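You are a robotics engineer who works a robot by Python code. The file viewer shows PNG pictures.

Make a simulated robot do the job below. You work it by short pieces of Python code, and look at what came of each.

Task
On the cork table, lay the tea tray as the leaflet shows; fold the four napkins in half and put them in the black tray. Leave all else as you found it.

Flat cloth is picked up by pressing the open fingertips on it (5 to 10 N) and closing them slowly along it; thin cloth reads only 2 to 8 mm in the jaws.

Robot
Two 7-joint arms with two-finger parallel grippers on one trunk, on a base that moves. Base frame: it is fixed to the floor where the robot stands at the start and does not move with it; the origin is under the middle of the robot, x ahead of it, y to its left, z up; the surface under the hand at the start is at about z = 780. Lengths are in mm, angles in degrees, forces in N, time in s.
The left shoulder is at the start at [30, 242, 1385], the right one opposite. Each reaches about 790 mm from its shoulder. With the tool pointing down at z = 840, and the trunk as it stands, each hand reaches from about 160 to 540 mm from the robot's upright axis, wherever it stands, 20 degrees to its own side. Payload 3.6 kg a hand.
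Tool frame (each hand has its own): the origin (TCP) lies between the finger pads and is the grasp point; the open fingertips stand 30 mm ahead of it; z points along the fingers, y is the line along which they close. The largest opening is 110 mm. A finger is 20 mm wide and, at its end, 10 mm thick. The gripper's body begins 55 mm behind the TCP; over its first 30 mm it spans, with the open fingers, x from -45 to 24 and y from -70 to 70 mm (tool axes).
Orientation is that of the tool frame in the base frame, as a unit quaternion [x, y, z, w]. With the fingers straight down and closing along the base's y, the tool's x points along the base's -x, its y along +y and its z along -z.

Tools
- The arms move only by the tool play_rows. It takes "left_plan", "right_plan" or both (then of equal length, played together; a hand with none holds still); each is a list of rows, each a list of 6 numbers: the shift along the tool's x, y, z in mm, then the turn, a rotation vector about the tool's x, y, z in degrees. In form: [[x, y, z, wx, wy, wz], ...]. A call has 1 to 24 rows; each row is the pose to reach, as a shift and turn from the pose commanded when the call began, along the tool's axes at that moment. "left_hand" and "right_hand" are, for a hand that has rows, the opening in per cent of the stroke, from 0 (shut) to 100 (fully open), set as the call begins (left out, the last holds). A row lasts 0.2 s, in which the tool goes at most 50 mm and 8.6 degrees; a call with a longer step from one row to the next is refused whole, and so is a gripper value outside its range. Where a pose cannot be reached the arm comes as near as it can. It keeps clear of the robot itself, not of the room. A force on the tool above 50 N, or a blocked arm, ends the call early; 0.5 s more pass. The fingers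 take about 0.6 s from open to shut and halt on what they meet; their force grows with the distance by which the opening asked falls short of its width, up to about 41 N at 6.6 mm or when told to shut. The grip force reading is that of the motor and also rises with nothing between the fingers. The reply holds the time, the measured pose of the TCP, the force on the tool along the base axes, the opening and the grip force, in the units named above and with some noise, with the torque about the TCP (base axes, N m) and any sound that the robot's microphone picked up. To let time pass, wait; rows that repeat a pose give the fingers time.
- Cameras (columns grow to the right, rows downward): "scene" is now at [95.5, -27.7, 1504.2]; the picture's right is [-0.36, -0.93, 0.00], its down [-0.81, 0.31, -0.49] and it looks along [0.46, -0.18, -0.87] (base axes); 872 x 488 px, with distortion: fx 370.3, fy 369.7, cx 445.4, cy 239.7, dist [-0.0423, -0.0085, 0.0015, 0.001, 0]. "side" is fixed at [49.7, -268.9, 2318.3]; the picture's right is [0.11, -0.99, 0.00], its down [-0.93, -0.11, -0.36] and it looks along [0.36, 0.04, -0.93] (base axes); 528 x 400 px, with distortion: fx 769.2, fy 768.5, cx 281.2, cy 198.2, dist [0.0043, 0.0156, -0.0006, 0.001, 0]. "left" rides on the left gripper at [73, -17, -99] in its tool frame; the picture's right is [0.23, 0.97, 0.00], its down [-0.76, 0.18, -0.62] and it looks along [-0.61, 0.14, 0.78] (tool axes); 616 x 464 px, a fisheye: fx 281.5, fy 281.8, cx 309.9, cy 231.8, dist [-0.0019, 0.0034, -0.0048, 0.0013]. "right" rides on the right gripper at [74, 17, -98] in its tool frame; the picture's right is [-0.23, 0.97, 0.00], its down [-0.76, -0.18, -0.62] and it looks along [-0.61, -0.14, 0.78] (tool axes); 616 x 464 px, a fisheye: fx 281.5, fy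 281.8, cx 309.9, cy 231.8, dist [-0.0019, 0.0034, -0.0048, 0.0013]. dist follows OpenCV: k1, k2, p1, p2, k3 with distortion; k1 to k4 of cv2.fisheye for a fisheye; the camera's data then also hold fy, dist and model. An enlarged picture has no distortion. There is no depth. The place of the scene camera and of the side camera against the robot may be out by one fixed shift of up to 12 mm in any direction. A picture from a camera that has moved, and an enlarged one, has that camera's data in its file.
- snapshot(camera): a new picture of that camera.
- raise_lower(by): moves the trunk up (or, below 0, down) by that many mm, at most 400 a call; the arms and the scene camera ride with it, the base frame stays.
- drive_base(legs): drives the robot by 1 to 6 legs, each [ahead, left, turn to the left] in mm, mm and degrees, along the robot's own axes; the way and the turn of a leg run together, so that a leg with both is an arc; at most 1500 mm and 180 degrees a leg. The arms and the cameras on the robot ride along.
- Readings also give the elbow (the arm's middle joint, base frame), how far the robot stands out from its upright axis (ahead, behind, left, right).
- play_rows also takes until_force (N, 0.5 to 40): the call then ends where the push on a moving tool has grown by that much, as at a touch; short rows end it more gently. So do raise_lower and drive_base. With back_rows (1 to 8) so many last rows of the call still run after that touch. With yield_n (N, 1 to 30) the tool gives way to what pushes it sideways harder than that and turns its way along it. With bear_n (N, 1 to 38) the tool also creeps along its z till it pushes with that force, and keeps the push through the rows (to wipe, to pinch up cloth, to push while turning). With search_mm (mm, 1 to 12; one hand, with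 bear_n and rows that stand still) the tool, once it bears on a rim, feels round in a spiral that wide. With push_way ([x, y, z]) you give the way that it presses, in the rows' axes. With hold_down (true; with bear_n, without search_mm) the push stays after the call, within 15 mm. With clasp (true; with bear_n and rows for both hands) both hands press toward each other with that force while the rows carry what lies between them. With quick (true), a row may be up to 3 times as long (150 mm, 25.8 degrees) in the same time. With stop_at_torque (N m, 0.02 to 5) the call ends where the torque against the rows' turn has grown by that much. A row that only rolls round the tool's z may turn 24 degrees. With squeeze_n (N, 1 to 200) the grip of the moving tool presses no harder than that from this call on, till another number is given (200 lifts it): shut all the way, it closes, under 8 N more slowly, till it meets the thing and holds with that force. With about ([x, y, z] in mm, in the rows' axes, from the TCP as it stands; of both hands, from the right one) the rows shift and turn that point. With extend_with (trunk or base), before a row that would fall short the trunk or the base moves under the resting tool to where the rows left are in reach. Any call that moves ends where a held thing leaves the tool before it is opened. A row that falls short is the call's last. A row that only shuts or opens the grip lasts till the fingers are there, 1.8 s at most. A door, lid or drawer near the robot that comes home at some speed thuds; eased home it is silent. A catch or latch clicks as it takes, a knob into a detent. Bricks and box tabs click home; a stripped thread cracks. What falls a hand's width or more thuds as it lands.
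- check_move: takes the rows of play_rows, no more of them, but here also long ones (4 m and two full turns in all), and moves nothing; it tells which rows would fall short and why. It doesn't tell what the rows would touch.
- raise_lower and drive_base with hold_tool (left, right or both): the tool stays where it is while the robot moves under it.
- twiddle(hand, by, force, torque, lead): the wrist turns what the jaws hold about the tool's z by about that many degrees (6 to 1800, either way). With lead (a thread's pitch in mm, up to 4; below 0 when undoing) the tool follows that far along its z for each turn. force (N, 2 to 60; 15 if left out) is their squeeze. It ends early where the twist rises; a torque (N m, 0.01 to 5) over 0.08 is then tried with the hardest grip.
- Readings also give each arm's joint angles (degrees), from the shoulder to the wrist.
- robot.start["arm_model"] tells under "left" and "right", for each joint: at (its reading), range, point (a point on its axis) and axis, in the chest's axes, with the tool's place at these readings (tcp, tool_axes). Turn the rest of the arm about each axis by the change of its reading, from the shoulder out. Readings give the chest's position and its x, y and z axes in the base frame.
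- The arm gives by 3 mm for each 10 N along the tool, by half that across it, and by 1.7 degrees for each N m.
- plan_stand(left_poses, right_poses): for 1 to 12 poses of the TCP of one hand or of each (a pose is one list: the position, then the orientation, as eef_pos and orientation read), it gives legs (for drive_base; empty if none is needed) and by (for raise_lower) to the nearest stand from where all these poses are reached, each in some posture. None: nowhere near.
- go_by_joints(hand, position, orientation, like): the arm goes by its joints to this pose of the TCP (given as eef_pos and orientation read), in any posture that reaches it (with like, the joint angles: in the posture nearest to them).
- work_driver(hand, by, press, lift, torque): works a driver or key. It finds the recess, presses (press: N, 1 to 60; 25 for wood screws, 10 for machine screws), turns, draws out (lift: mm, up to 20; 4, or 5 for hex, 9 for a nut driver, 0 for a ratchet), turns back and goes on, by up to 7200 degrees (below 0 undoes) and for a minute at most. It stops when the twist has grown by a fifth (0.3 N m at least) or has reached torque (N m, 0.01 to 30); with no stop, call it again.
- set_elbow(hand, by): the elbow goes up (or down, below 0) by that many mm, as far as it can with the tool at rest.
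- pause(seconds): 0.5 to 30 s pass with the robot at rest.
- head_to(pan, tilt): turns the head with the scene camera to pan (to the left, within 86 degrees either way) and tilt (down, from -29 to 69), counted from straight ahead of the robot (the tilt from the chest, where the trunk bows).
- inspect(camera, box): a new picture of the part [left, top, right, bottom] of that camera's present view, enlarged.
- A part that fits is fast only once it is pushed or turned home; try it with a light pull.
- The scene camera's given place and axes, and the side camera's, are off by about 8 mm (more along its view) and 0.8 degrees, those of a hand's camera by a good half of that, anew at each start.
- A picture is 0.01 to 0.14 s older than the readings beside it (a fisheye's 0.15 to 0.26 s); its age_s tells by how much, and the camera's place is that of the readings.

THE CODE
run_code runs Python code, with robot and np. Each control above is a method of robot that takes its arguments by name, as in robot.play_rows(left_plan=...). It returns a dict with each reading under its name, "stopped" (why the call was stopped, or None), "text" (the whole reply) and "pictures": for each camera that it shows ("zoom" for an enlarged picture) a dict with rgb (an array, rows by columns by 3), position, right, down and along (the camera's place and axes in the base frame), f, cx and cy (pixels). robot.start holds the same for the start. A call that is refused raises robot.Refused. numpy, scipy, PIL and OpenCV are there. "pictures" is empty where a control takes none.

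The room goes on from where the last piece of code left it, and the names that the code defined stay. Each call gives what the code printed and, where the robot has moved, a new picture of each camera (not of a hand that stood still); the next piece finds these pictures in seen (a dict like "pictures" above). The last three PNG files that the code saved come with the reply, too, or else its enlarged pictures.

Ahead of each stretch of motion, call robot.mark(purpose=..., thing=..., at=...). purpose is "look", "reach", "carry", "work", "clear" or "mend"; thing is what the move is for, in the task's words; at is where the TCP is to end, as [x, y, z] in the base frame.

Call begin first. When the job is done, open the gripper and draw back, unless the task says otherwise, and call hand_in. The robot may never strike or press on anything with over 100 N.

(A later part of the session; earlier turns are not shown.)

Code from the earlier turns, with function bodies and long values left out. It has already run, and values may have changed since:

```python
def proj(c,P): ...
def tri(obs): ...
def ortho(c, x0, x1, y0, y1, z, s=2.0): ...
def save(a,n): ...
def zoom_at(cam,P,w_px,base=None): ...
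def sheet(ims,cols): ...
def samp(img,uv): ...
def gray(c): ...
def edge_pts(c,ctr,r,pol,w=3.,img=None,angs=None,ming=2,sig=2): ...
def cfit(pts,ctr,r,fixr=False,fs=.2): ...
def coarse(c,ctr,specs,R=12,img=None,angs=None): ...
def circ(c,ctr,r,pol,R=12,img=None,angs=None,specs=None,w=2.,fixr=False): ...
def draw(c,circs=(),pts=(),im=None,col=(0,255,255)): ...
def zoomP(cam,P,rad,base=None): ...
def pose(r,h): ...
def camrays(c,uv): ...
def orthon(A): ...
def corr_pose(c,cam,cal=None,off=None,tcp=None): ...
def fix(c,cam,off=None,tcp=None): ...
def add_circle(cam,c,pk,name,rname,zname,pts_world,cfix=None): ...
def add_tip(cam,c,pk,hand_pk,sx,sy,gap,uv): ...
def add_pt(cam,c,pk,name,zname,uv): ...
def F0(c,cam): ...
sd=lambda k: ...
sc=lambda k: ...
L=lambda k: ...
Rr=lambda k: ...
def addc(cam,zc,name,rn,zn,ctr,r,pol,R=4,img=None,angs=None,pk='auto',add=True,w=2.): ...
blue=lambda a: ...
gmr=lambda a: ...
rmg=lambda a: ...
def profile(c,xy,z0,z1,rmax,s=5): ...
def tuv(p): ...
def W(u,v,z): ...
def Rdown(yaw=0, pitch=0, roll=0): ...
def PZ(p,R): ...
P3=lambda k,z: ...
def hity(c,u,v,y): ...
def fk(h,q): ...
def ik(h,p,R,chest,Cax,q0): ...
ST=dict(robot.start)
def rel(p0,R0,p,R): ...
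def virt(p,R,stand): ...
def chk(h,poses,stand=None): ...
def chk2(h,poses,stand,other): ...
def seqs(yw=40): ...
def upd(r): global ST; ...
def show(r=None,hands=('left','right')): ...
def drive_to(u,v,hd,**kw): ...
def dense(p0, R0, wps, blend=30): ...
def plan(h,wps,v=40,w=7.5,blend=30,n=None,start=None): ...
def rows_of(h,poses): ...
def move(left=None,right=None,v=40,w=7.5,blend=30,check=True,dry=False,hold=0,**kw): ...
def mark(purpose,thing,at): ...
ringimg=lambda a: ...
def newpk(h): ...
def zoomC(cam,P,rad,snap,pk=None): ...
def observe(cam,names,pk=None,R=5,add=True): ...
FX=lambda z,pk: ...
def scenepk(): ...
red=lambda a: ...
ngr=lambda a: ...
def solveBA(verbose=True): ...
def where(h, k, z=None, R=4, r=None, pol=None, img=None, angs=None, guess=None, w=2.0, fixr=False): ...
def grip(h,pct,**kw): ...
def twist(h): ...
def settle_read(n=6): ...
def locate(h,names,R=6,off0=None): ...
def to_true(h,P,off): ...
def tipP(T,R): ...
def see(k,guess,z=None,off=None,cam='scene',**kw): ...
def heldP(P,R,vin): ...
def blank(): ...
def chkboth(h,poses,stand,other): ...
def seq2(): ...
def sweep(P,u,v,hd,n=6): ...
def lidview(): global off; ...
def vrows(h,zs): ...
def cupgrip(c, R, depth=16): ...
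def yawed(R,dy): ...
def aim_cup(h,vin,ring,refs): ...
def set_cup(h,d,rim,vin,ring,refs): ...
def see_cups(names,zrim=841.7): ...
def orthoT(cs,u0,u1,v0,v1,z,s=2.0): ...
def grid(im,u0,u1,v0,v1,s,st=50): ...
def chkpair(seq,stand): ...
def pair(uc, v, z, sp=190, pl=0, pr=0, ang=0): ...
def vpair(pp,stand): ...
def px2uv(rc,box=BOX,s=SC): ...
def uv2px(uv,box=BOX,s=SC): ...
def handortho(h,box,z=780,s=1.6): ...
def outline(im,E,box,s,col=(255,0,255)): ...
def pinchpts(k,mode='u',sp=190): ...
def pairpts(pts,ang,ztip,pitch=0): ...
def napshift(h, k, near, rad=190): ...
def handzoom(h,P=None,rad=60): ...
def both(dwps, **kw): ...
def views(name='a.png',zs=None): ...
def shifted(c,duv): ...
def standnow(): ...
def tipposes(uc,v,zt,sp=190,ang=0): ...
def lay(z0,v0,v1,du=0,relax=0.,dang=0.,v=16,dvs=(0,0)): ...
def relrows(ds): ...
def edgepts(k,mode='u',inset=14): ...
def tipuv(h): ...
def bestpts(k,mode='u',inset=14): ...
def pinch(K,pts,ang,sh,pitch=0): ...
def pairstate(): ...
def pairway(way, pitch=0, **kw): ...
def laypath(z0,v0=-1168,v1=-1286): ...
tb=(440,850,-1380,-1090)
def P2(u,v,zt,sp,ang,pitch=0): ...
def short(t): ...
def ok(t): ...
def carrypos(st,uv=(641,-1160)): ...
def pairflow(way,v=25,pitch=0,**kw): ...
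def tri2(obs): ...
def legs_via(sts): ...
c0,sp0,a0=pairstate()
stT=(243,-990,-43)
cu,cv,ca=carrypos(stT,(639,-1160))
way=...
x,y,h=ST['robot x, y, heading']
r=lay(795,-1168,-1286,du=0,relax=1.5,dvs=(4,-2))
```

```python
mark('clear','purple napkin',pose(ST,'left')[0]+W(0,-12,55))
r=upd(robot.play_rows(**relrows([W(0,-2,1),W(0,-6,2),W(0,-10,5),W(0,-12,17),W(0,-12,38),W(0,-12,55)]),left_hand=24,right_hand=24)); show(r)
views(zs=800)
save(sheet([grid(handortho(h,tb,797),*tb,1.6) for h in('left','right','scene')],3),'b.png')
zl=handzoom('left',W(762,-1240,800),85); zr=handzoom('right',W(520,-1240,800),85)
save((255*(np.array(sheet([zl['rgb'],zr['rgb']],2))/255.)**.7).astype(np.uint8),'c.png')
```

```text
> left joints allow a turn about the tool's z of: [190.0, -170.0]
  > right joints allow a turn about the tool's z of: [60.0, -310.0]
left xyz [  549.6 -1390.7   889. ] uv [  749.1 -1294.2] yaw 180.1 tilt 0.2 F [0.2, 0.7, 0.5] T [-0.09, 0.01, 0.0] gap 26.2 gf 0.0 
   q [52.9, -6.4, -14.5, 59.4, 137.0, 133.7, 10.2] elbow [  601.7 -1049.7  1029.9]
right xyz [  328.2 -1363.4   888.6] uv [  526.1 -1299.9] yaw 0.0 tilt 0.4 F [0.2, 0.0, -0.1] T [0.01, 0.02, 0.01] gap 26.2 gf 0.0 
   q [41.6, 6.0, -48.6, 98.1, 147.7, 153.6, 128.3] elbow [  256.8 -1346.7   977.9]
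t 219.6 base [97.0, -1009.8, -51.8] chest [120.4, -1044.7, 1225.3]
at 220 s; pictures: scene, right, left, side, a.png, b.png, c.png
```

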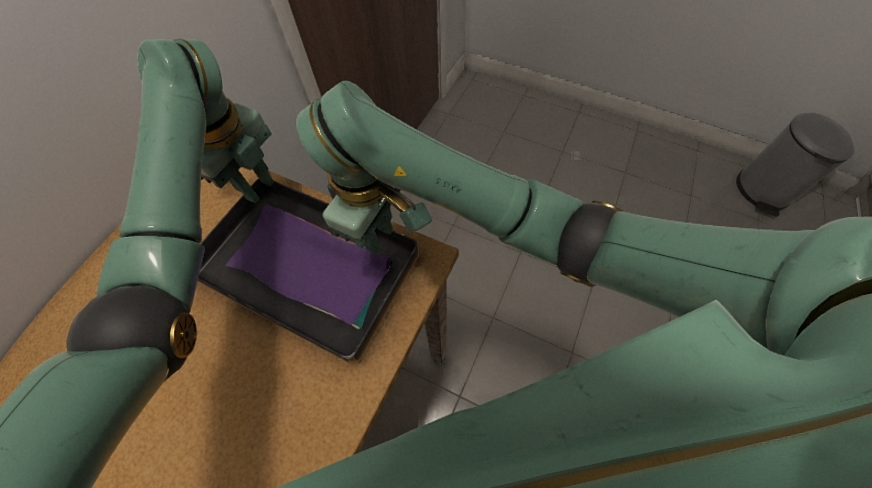

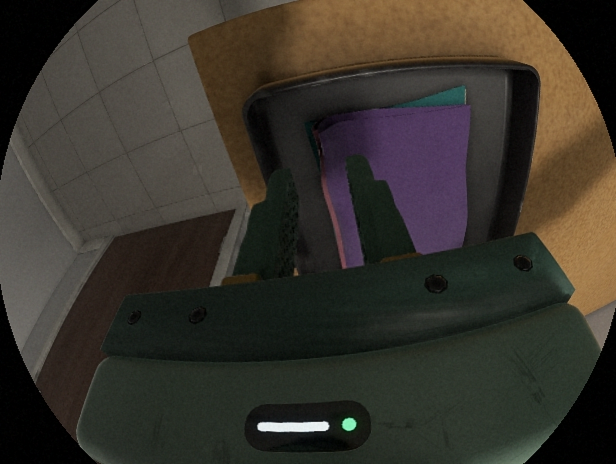

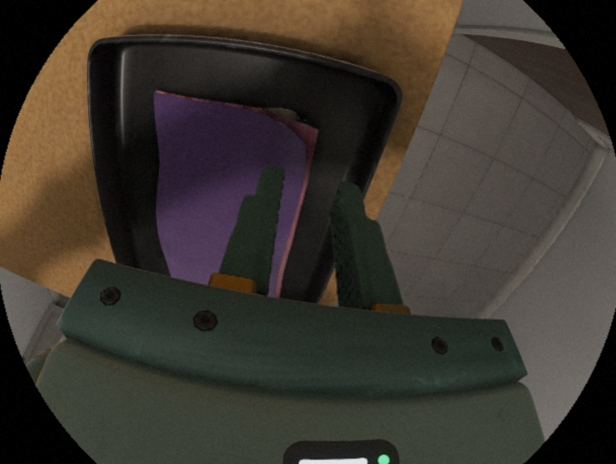

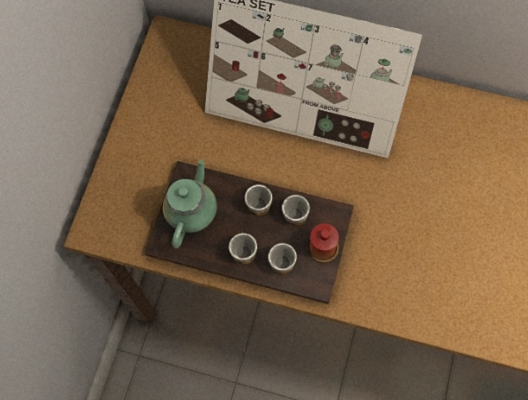

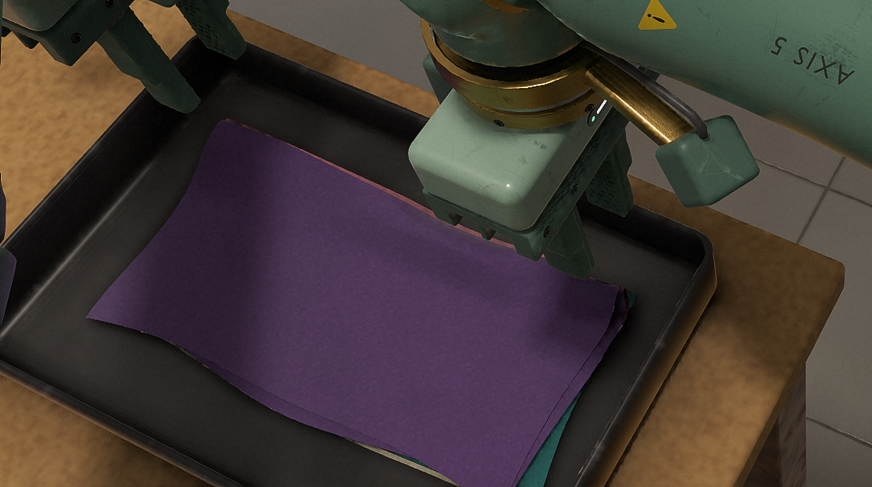

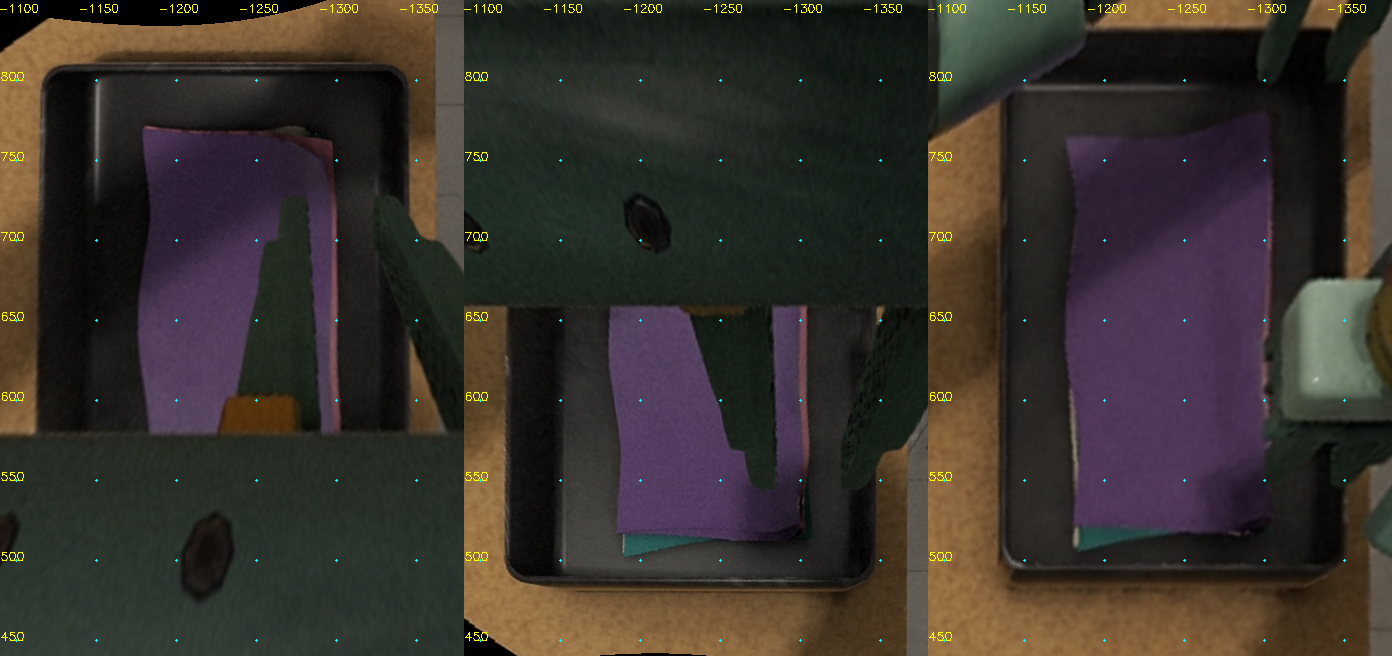

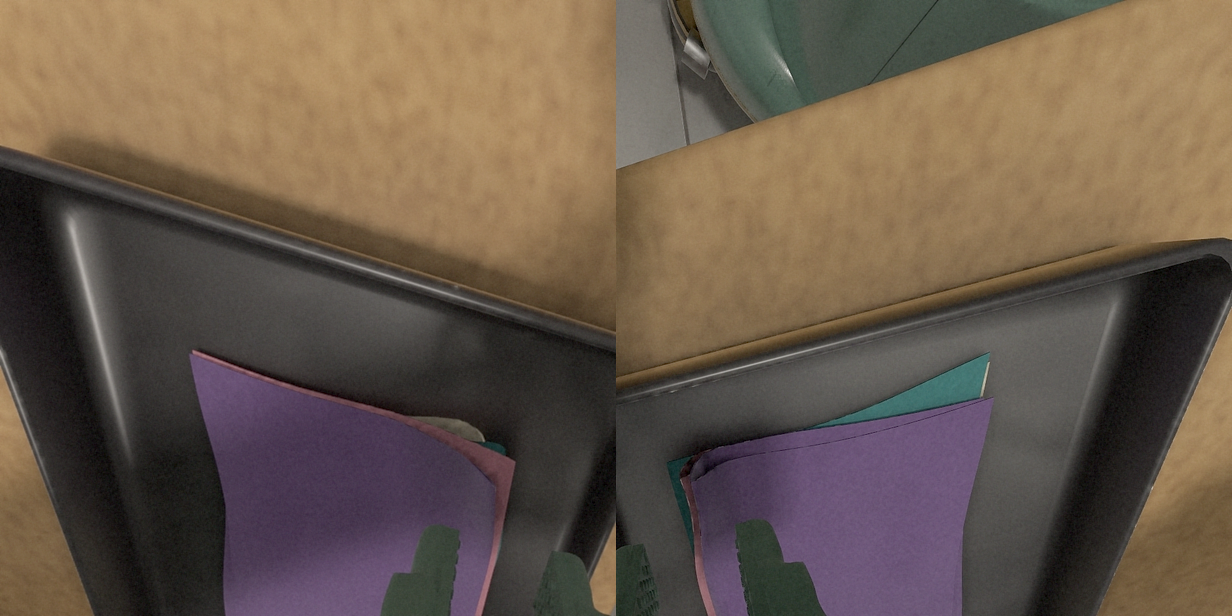

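```python
dl=W(-70,70,45); dr=W(-70,20,35)
pl,Rl=pose(ST,'left'); pr,Rr=pose(ST,'right')
mark('clear','black tray',pl+dl+[0,0,160])
r=move(left=[(pl+dl,Rl)],right=[(pr+dr,Rr)],v=25,left_hand=100,right_hand=100); show(r)
r=upd(robot.raise_lower(by=160)); show(r); print(r['stopped'])
snap=robot.snapshot(camera='scene')['pictures']['scene']; z=fix(zoomC('scene',W(640,-1235,800),190,snap),'scene'); save(z['rgb'],'a.png')
zz=robot.inspect(camera='side',box=[120,130,380,320])['pictures']['zoom']; save(zz['rgb'],'b.png')
zz=robot.inspect(camera='side',box=[195,0,430,170])['pictures']['zoom']; save(zz['rgb'],'c.png')
```

```text
> left joints allow a turn about the tool's z of: [200.0, -150.0]
  > right joints allow a turn about the tool's z of: [30.0, -320.0]
left xyz [  491.2 -1311.4   934.6] uv [  679.6 -1224.4] yaw 180.1 tilt 0.1 F [0.1, 0.6, 0.3] T [-0.08, 0.0, -0.01] gap 110.2 gf 0.1 
   q [48.1, 14.2, -38.5, 95.8, 144.0, 165.0, 13.3] elbow [ 654.2 -961.  1008.2]
right xyz [  261.2 -1333.8   923.4] uv [  455.5 -1280.5] yaw 0.0 tilt 0.5 F [0.3, -0.1, 0.0] T [0.02, 0.03, 0.0] gap 110.2 gf 0.1 
   q [44.5, 18.1, -56.3, 118.7, 152.0, 165.0, 135.4] elbow [  217.7 -1395.    993.2]
t 221.2 base [97.0, -1009.8, -51.8] chest [120.4, -1045.0, 1225.0]
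left xyz [  491.7 -1312.1  1093.3] uv [  680.2 -1225. ] yaw 180.1 tilt 0.2 F [-0.1, 0.6, 0.3] T [-0.08, -0.02, 0.0] gap 110.2 gf 0.1 
   q [44.0, 8.3, -32.4, 86.8, 137.0, 163.6, 5.6] elbow [ 616.5 -965.5 1170.9]
right xyz [  262.1 -1333.2  1083.3] uv [  456.3 -1279.8] yaw 0.0 tilt 0.5 F [0.2, -0.1, 0.1] T [0.02, 0.03, 0.01] gap 110.2 gf 0.1 
   q [40.0, 15.7, -52.7, 112.2, 150.7, 163.9, 130.0] elbow [  205.5 -1368.7  1154.9]
t 223.7 base [97.0, -1009.8, -51.8] chest [101.2, -1020.9, 1384.5]
None
at 224 s; pictures: scene, right, left, side, a.png, b.png, c.png
```

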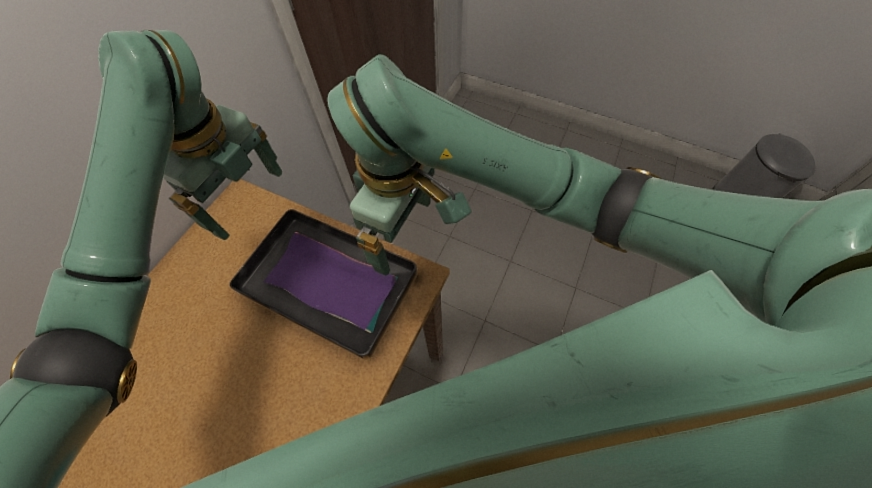

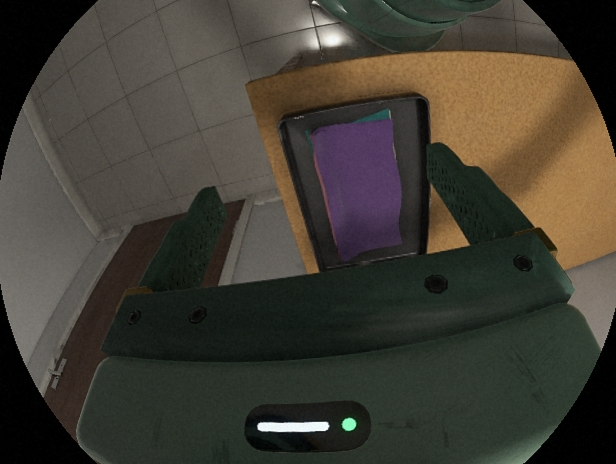

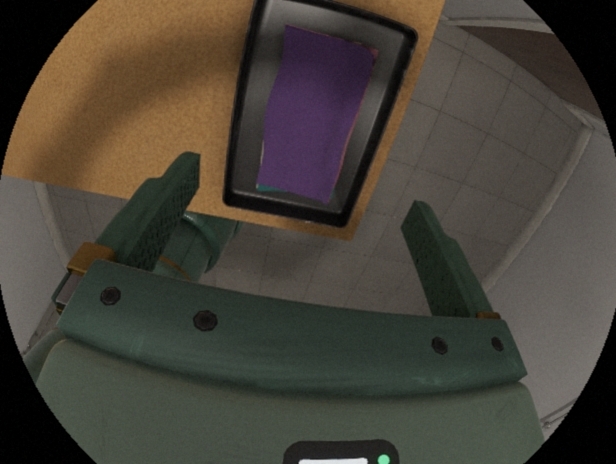

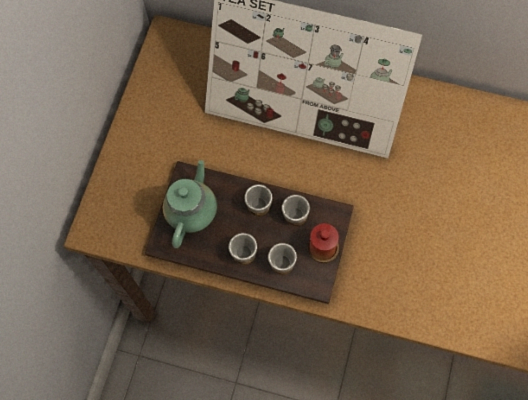

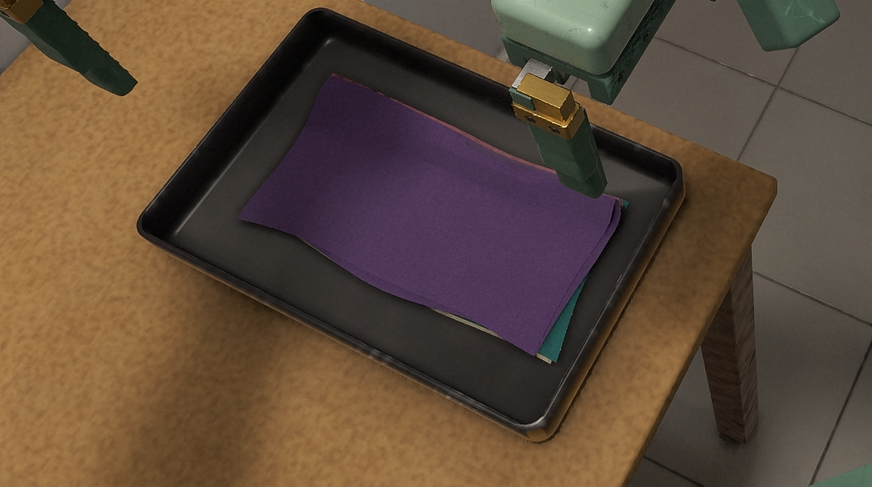

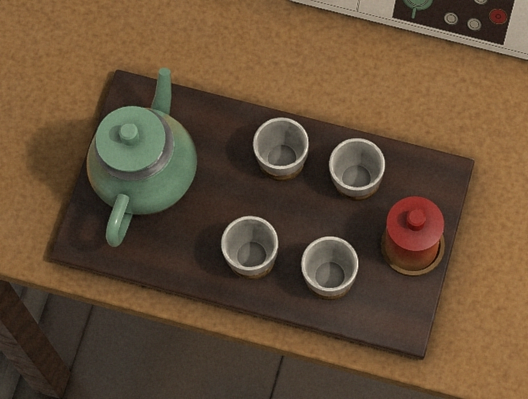

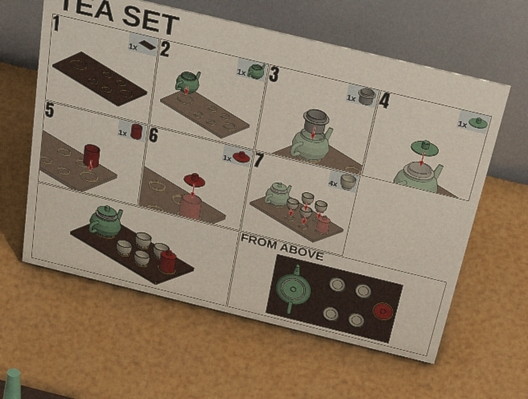

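Request:
hand_in()

```text
Handed in.
```

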